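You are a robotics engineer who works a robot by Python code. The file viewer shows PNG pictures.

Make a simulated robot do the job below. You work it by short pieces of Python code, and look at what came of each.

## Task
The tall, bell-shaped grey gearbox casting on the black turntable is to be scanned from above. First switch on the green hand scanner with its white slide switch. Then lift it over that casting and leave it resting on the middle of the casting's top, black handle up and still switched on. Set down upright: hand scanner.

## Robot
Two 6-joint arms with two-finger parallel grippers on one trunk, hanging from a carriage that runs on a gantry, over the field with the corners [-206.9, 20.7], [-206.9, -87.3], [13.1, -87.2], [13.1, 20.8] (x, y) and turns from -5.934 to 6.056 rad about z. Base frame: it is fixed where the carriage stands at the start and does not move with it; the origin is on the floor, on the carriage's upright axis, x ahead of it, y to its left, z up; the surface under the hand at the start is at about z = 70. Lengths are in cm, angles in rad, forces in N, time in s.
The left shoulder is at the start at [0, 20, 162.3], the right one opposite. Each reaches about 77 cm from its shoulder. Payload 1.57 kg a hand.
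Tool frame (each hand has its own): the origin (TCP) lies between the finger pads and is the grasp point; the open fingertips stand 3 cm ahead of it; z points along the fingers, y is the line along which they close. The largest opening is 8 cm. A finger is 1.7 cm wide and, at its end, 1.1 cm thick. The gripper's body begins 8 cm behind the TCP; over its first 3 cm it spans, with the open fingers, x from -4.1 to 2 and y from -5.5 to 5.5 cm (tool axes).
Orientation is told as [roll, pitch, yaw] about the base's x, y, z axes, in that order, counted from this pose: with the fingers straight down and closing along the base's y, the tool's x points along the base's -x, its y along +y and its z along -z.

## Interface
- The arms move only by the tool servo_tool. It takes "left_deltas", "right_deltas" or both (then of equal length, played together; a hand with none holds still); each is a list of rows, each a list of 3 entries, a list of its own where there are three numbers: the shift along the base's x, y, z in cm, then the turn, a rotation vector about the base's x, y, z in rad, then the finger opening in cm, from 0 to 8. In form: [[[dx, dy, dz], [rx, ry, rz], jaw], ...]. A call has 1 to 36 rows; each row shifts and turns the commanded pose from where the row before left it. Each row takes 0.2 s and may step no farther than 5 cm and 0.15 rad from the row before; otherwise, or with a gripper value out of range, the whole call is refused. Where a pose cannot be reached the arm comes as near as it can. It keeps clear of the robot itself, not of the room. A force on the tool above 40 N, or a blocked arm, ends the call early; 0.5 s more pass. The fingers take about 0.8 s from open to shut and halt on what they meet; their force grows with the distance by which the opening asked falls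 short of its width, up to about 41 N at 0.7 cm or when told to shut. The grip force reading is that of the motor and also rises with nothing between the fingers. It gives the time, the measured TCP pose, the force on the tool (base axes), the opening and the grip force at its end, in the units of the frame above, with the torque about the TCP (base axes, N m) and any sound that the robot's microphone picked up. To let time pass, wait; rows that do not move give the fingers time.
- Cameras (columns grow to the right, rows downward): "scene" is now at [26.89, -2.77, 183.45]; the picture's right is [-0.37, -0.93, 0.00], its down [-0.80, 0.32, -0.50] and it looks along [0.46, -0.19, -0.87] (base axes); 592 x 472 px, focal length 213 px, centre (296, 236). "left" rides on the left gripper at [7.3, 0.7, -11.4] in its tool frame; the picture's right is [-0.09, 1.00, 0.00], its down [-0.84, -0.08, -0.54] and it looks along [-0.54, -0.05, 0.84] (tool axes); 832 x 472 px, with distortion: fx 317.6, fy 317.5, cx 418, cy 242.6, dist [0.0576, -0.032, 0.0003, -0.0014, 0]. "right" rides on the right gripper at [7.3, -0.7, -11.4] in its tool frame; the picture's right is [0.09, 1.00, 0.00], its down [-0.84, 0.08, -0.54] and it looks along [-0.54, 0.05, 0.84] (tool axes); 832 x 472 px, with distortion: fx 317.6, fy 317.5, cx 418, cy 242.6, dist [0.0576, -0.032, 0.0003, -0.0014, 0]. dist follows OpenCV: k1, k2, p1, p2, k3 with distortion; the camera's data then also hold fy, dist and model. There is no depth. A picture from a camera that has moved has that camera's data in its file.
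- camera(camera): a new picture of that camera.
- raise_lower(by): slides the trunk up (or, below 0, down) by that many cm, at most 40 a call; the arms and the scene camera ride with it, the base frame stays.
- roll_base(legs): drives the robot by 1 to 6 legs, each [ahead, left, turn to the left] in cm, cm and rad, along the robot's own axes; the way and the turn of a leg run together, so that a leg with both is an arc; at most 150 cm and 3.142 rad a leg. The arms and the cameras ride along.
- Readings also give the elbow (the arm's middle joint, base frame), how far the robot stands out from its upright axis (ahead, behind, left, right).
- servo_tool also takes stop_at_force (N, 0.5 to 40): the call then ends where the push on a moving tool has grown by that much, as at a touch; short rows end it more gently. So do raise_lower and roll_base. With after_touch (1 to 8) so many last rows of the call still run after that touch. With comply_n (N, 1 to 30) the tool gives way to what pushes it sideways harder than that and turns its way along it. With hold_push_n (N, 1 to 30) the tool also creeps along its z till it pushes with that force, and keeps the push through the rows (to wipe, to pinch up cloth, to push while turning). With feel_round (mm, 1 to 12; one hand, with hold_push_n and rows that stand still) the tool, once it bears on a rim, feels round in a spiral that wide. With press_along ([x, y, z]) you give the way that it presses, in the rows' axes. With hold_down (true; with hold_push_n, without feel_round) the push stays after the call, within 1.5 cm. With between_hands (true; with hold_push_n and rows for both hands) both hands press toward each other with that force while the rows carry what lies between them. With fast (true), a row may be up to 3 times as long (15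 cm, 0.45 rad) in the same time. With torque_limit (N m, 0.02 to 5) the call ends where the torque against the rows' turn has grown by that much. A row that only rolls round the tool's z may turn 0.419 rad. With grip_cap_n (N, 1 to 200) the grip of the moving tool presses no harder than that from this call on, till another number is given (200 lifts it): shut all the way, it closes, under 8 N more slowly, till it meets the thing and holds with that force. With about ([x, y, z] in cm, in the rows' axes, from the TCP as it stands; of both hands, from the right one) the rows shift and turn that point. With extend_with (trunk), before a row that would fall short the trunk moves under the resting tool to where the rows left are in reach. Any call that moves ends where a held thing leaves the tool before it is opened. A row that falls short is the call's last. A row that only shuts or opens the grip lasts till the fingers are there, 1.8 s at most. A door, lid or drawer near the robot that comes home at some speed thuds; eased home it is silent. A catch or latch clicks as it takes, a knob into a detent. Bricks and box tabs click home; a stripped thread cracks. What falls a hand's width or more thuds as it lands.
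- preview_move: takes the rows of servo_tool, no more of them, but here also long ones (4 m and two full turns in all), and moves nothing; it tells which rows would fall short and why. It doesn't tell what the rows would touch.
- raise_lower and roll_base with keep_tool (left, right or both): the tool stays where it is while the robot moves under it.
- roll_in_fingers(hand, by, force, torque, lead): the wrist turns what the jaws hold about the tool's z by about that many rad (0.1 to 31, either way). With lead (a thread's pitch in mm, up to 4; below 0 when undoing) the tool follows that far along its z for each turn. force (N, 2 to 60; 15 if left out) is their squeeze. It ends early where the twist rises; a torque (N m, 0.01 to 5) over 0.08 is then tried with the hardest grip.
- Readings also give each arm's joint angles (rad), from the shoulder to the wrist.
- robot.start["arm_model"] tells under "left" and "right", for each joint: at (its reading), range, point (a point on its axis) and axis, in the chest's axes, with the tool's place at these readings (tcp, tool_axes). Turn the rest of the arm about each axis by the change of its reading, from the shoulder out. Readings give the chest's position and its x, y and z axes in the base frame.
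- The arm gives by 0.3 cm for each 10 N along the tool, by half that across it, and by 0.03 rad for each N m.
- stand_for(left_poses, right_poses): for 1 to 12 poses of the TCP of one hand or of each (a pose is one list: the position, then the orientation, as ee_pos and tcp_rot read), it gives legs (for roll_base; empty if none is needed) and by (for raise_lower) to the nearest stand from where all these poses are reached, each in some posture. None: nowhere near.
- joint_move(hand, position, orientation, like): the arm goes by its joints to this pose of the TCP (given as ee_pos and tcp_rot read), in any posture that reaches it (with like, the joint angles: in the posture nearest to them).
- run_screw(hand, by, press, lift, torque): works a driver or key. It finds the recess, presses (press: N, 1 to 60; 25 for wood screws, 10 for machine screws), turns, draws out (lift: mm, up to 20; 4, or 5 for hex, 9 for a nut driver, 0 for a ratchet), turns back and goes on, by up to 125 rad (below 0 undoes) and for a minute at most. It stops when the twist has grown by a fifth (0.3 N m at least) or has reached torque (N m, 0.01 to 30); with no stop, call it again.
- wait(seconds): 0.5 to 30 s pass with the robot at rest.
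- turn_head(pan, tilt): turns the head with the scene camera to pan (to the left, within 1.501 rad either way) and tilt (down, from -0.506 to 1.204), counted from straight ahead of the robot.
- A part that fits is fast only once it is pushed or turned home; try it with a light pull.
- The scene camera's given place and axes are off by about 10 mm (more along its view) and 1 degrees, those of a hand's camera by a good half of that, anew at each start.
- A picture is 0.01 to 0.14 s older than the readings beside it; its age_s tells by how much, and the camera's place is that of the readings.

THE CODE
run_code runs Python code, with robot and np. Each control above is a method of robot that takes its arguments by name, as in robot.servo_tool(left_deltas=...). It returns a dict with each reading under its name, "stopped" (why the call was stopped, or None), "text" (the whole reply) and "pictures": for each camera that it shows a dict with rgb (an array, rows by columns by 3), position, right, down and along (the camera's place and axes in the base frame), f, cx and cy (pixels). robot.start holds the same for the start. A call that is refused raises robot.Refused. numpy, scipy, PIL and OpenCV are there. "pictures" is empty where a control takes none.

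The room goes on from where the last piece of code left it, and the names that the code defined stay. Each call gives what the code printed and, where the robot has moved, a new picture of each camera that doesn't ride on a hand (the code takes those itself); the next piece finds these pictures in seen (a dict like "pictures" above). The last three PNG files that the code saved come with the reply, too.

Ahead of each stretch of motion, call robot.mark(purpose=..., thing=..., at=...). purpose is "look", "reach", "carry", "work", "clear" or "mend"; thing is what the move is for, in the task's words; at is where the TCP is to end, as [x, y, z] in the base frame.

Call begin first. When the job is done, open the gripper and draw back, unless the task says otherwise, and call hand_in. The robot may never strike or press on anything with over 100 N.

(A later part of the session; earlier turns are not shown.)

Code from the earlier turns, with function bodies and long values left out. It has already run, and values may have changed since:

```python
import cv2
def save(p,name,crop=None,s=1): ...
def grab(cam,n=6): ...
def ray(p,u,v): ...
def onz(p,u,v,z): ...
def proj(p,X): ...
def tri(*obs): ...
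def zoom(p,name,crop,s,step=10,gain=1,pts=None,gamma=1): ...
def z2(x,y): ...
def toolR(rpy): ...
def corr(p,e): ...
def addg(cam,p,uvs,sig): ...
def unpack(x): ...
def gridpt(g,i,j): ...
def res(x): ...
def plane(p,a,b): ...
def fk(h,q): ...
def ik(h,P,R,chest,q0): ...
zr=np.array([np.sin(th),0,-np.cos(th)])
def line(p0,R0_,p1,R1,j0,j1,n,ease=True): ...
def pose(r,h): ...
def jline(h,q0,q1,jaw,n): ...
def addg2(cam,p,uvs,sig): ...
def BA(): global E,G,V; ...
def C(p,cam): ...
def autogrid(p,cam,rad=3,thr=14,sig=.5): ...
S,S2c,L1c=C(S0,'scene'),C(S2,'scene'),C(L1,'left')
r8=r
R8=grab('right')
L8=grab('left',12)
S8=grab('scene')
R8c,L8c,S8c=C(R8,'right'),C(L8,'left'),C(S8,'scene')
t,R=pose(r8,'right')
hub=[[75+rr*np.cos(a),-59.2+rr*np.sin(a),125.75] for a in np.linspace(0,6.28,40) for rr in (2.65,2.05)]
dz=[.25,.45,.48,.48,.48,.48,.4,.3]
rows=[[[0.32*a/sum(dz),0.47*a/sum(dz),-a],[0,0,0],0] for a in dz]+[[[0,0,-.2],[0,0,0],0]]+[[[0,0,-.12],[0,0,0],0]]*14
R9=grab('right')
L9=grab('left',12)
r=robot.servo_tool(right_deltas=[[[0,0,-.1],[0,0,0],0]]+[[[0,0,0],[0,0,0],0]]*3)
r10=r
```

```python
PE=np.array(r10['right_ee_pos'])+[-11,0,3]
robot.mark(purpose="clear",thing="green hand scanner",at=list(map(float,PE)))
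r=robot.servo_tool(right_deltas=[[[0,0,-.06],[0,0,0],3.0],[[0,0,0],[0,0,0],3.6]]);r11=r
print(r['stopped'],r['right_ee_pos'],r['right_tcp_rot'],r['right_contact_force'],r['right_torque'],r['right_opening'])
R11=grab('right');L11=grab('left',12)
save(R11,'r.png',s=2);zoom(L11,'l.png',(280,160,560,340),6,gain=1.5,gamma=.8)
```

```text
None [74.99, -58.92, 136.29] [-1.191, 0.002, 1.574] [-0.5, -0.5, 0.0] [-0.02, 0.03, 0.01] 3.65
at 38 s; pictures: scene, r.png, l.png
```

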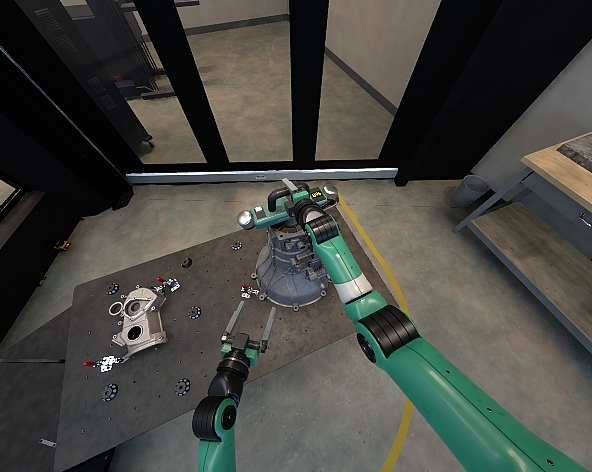

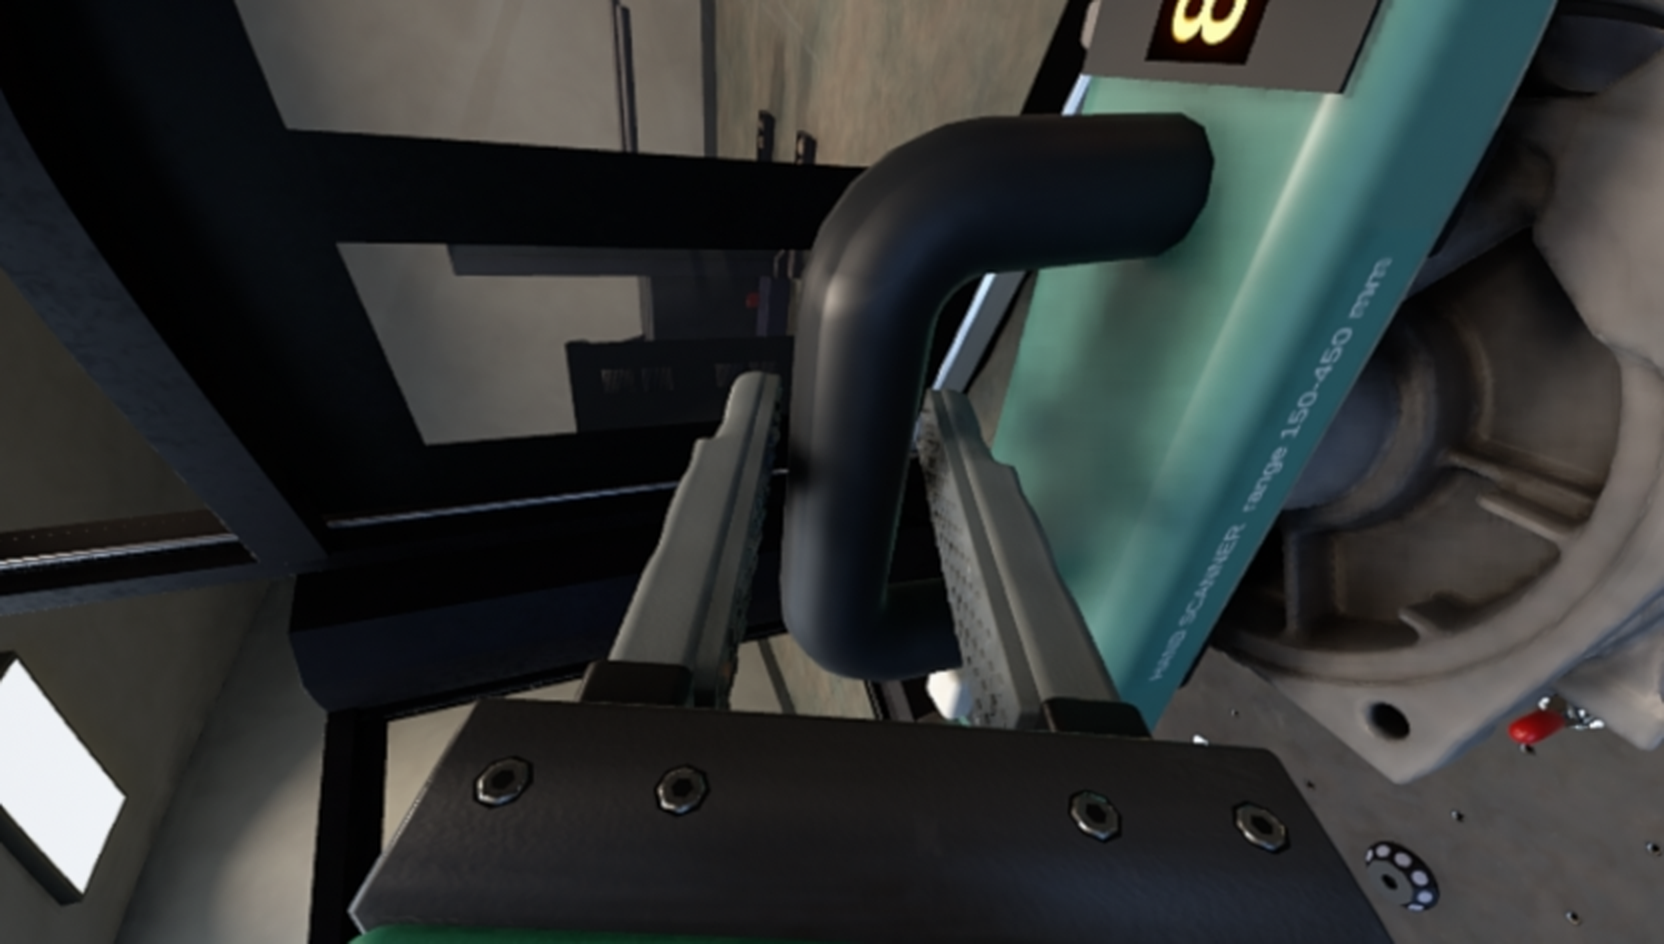

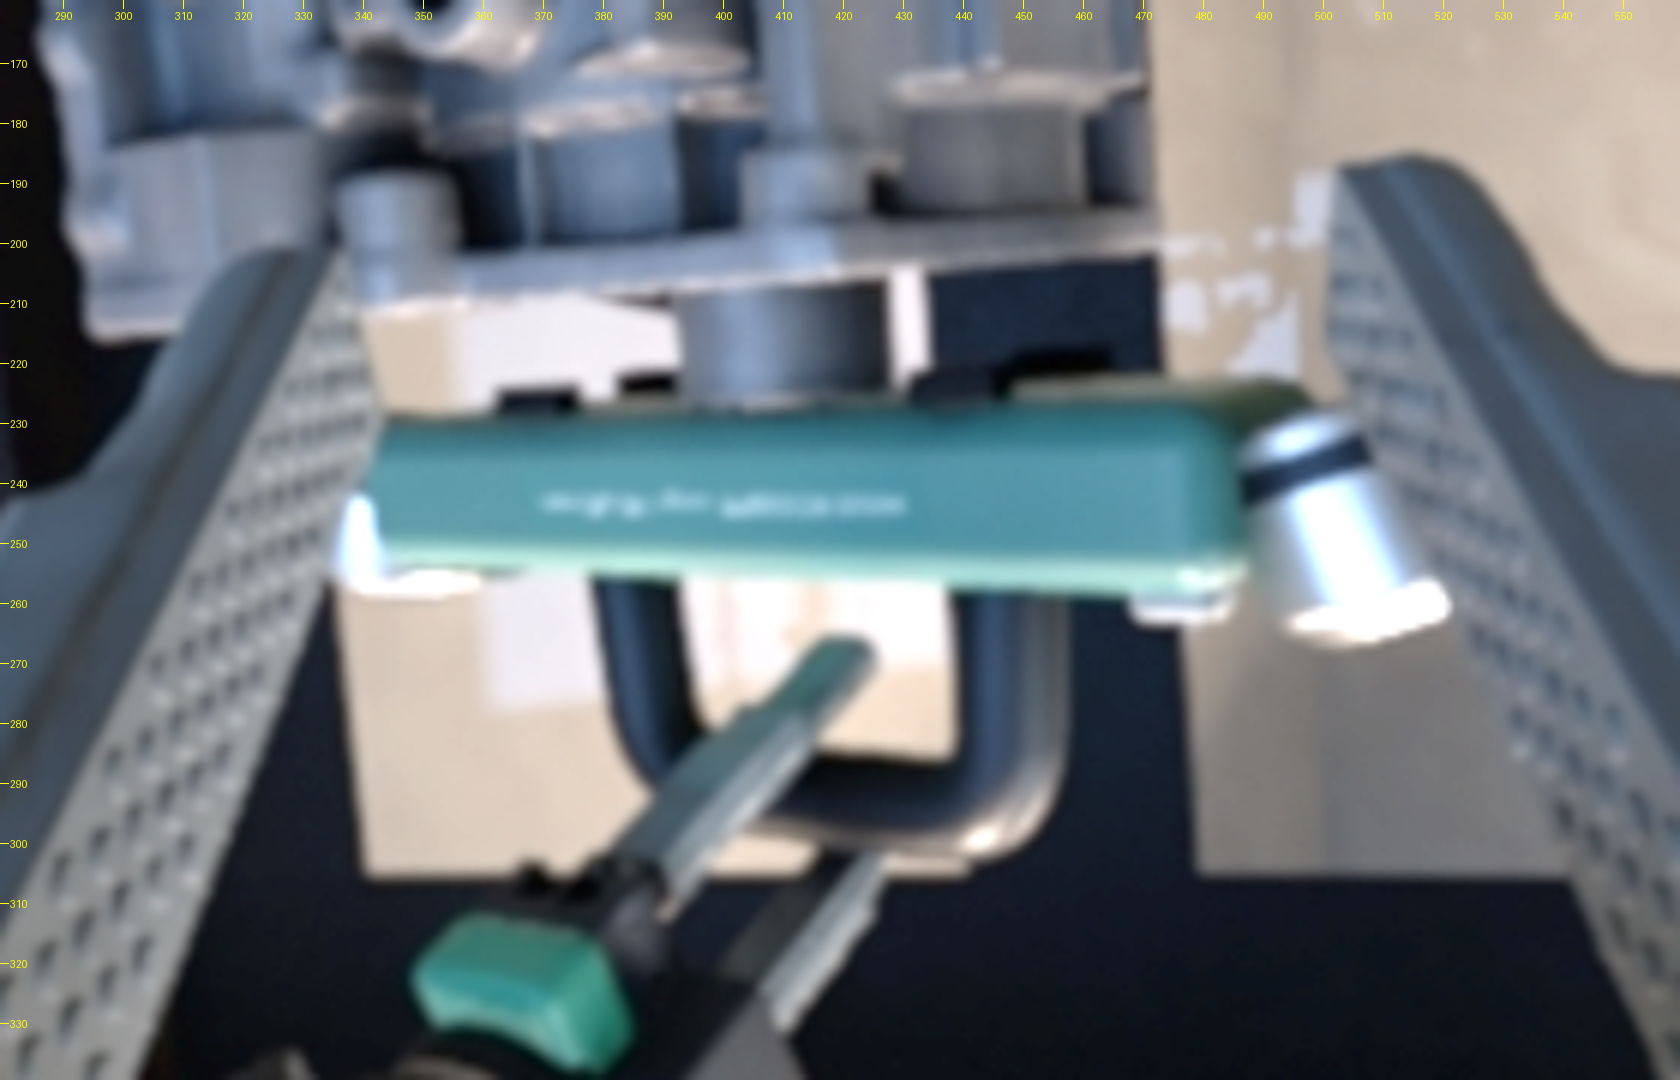

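```python
rows=[[list(map(float,-zr*a)),[0,0,0],j] for a,j in [(.3,6),(.7,6),(1.3,6),(1.9,6),(2.2,6.5)]]
rows+=[[[-2.4,0,.4],[0,-.04,0],8],[[-2.5,0,0],[0,-.06,0],8],[[-2.4,0,0],[0,-.06,0],8],[[-1.8,0,0],[0,-.05,0],8],[[-.9,0,0],[0,-.025,0],8]]
pv=robot.preview_move(right_deltas=rows);print(pv['text'])
if 'every row' in pv['text']:
    robot.mark(purpose="clear",thing="green hand scanner",at=list(map(float,np.array(r11['right_ee_pos'])+np.sum([a[0] for a in rows],0))))
    r=robot.servo_tool(right_deltas=rows);r12=r;print(r['text'])
    R12=grab('right');L12=grab('left',12);S12=grab('scene')
    save(R12,'r.png',s=2);zoom(L12,'l.png',(280,160,560,340),6,gain=1.5,gamma=.8);zoom(S12,'s.png',(225,155,355,255),9)
```

```text
every row is in reach
time: 40.6
left_ee_pos: [47.48, -37.72, 124.31]
left_tcp_rot: [0.003, -1.117, -0.585]
left_contact_force: [0.4, 0.2, -0.2]
left_torque: [-0.05, 0.03, -0.01]
left_opening: 8.01
left_finger_force: 0.0
left_joint angles: [-0.222, -0.093, 0.0, 1.848, 0.497, -0.73, -0.55]
left_elbow: [7.11, -21.29, 132.68]
right_ee_pos: [59.09, -59.04, 139.12]
right_tcp_rot: [-1.425, 0.006, 1.571]
right_contact_force: [-0.1, -0.1, 0.2]
right_torque: [-0.03, -0.02, -0.01]
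right_opening: 8.0
right_finger_force: 0.0
right_joint angles: [-0.075, 0.148, 0.0, 1.918, -0.127, -0.648, -1.463]
right_elbow: [14.3, -60.66, 134.2]
right joints allow a turn about the tool's z of: [4.363, -1.571]
trunk travel left (down, up): [-63.5, 0.1]
robot x, y, heading: [6.81, -41.1, 0.005]
stands out: [55.9, 9.4, 27.5, 27.5]
chest position: [6.9, -41.31, 163.59]
chest axes: [[1.0, 0.0023, 0.0], [-0.0023, 1.0, 0.0], [0.0, 0.0, 1.0]]
head pan, tilt: [-0.382, 1.045]
at 41 s; pictures: scene, r.png, l.png, s.png
```

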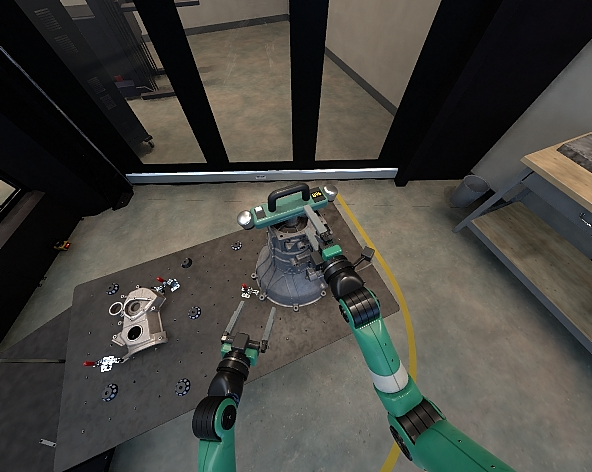

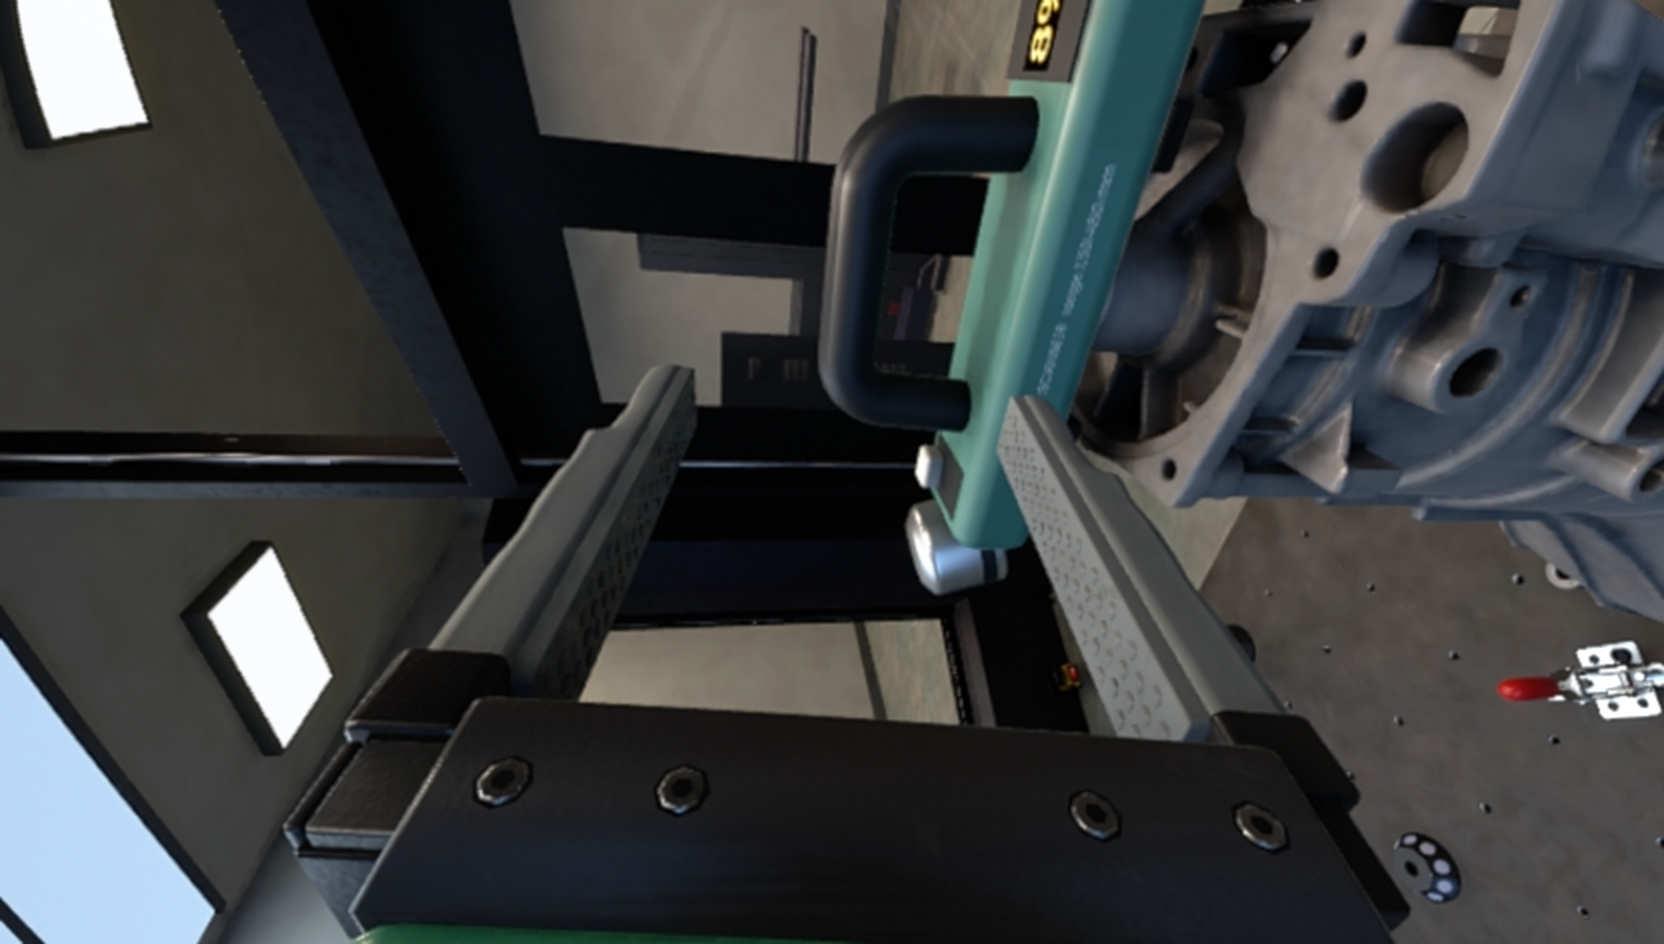

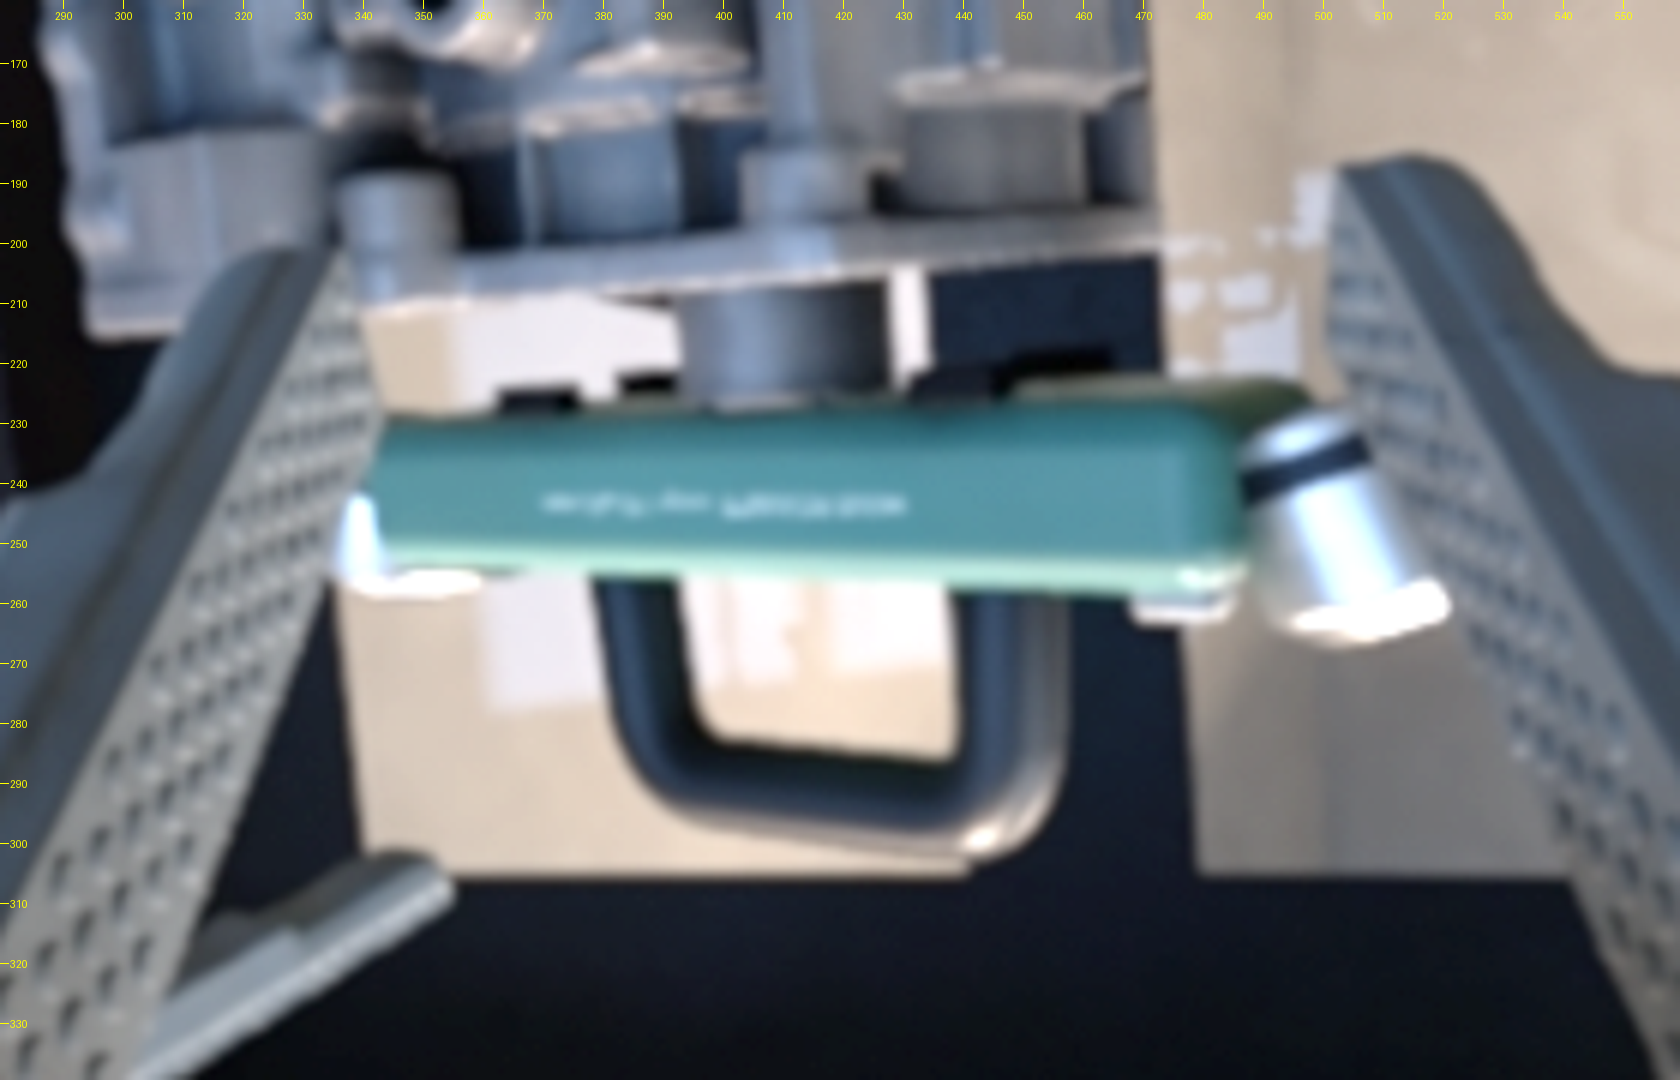

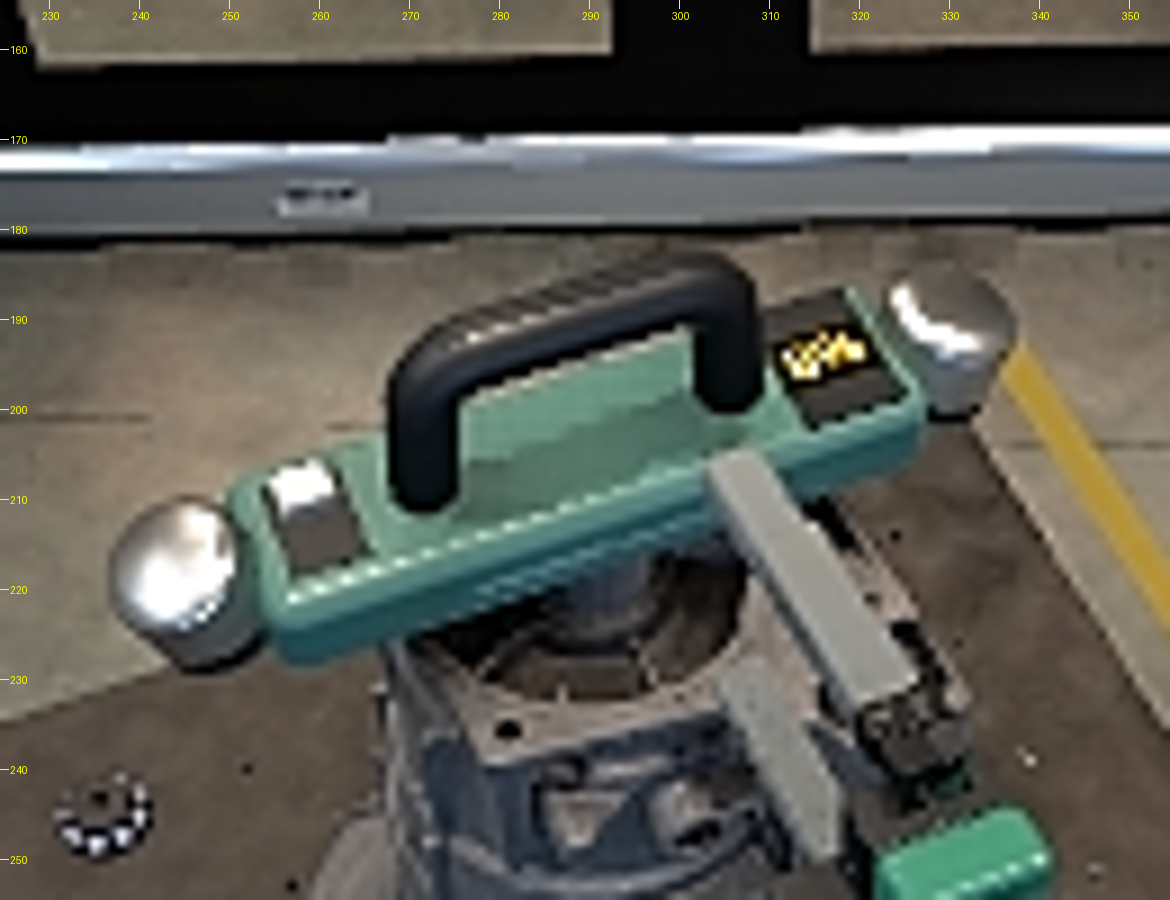

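```python
r=robot.wait(seconds=2)
R13=grab('right');L13=grab('left',12);S13=grab('scene',12)
g=lambda p,b:p['rgb'][b[1]:b[3],b[0]:b[2]].astype(np.float32).mean(2)
print(cv2.phaseCorrelate(g(L12,(345,228,521,304)),g(L13,(345,228,521,304))),cv2.phaseCorrelate(g(R12,(400,0,560,192)),g(R13,(400,0,560,192))))
zoom(S13,'s.png',(295,175,345,210),20);zoom(R13,'r.png',(480,0,580,60),10)
```

```text
((-0.07623149831388787, 0.021287401297499287), 0.9998422025309669) ((-0.47429744433537735, 0.05595772032354773), 1.064014866699775)
at 43 s; pictures: scene, s.png, r.png
```

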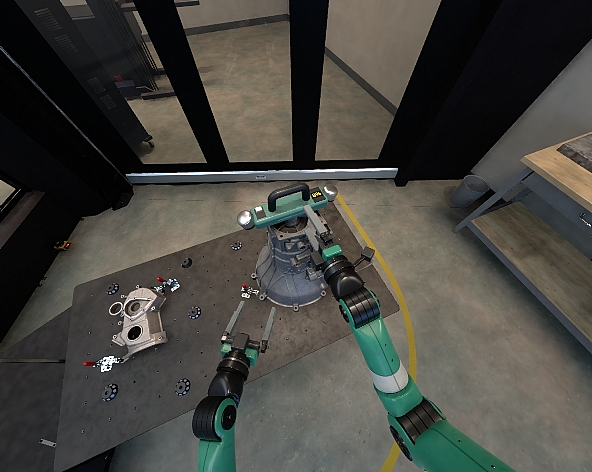

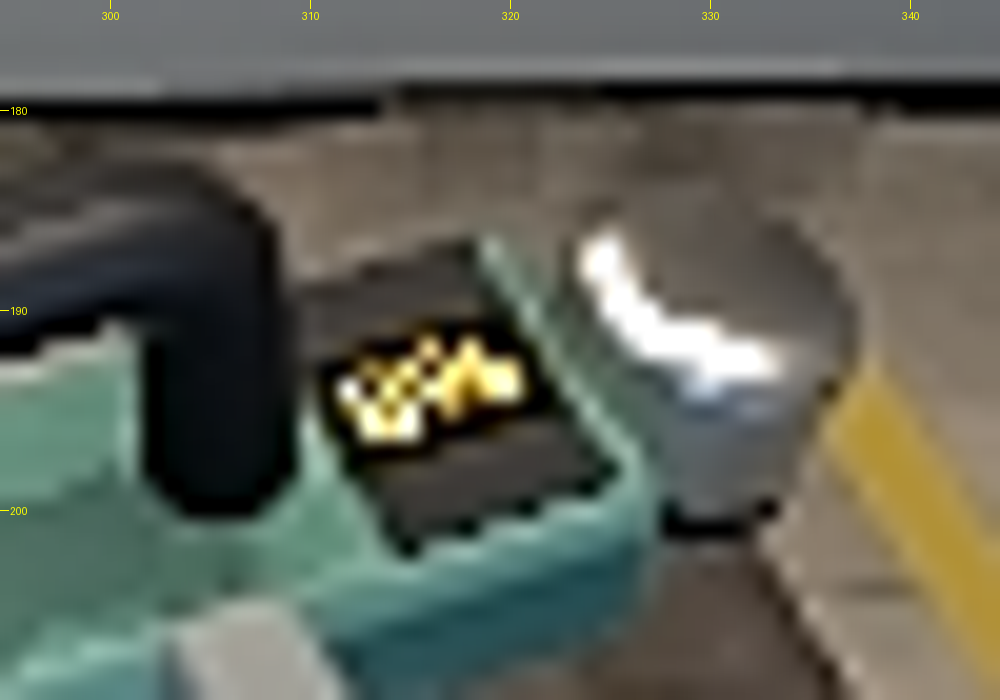

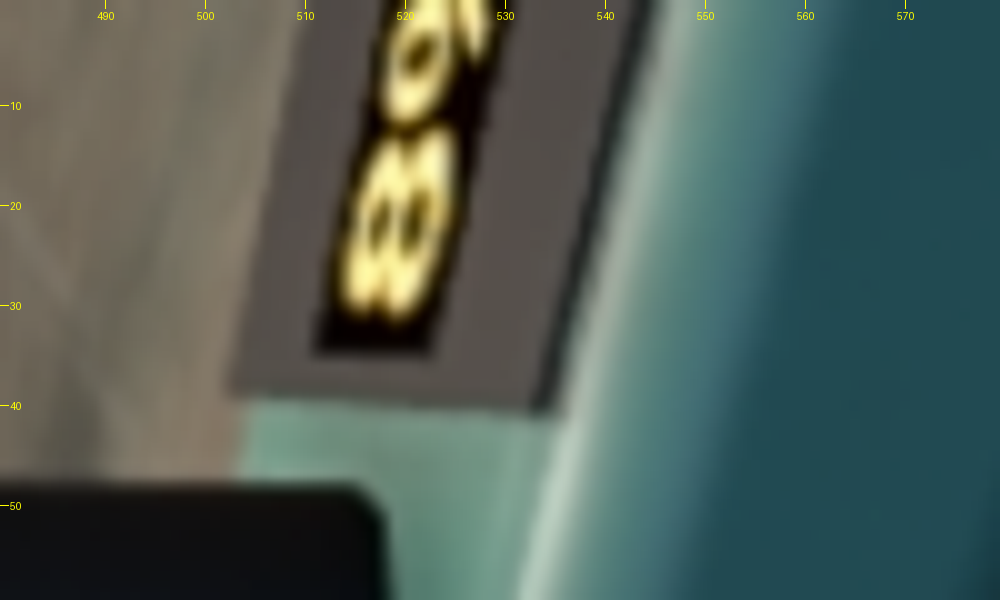

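Request:
hand_in()

```text
Handed in.
```

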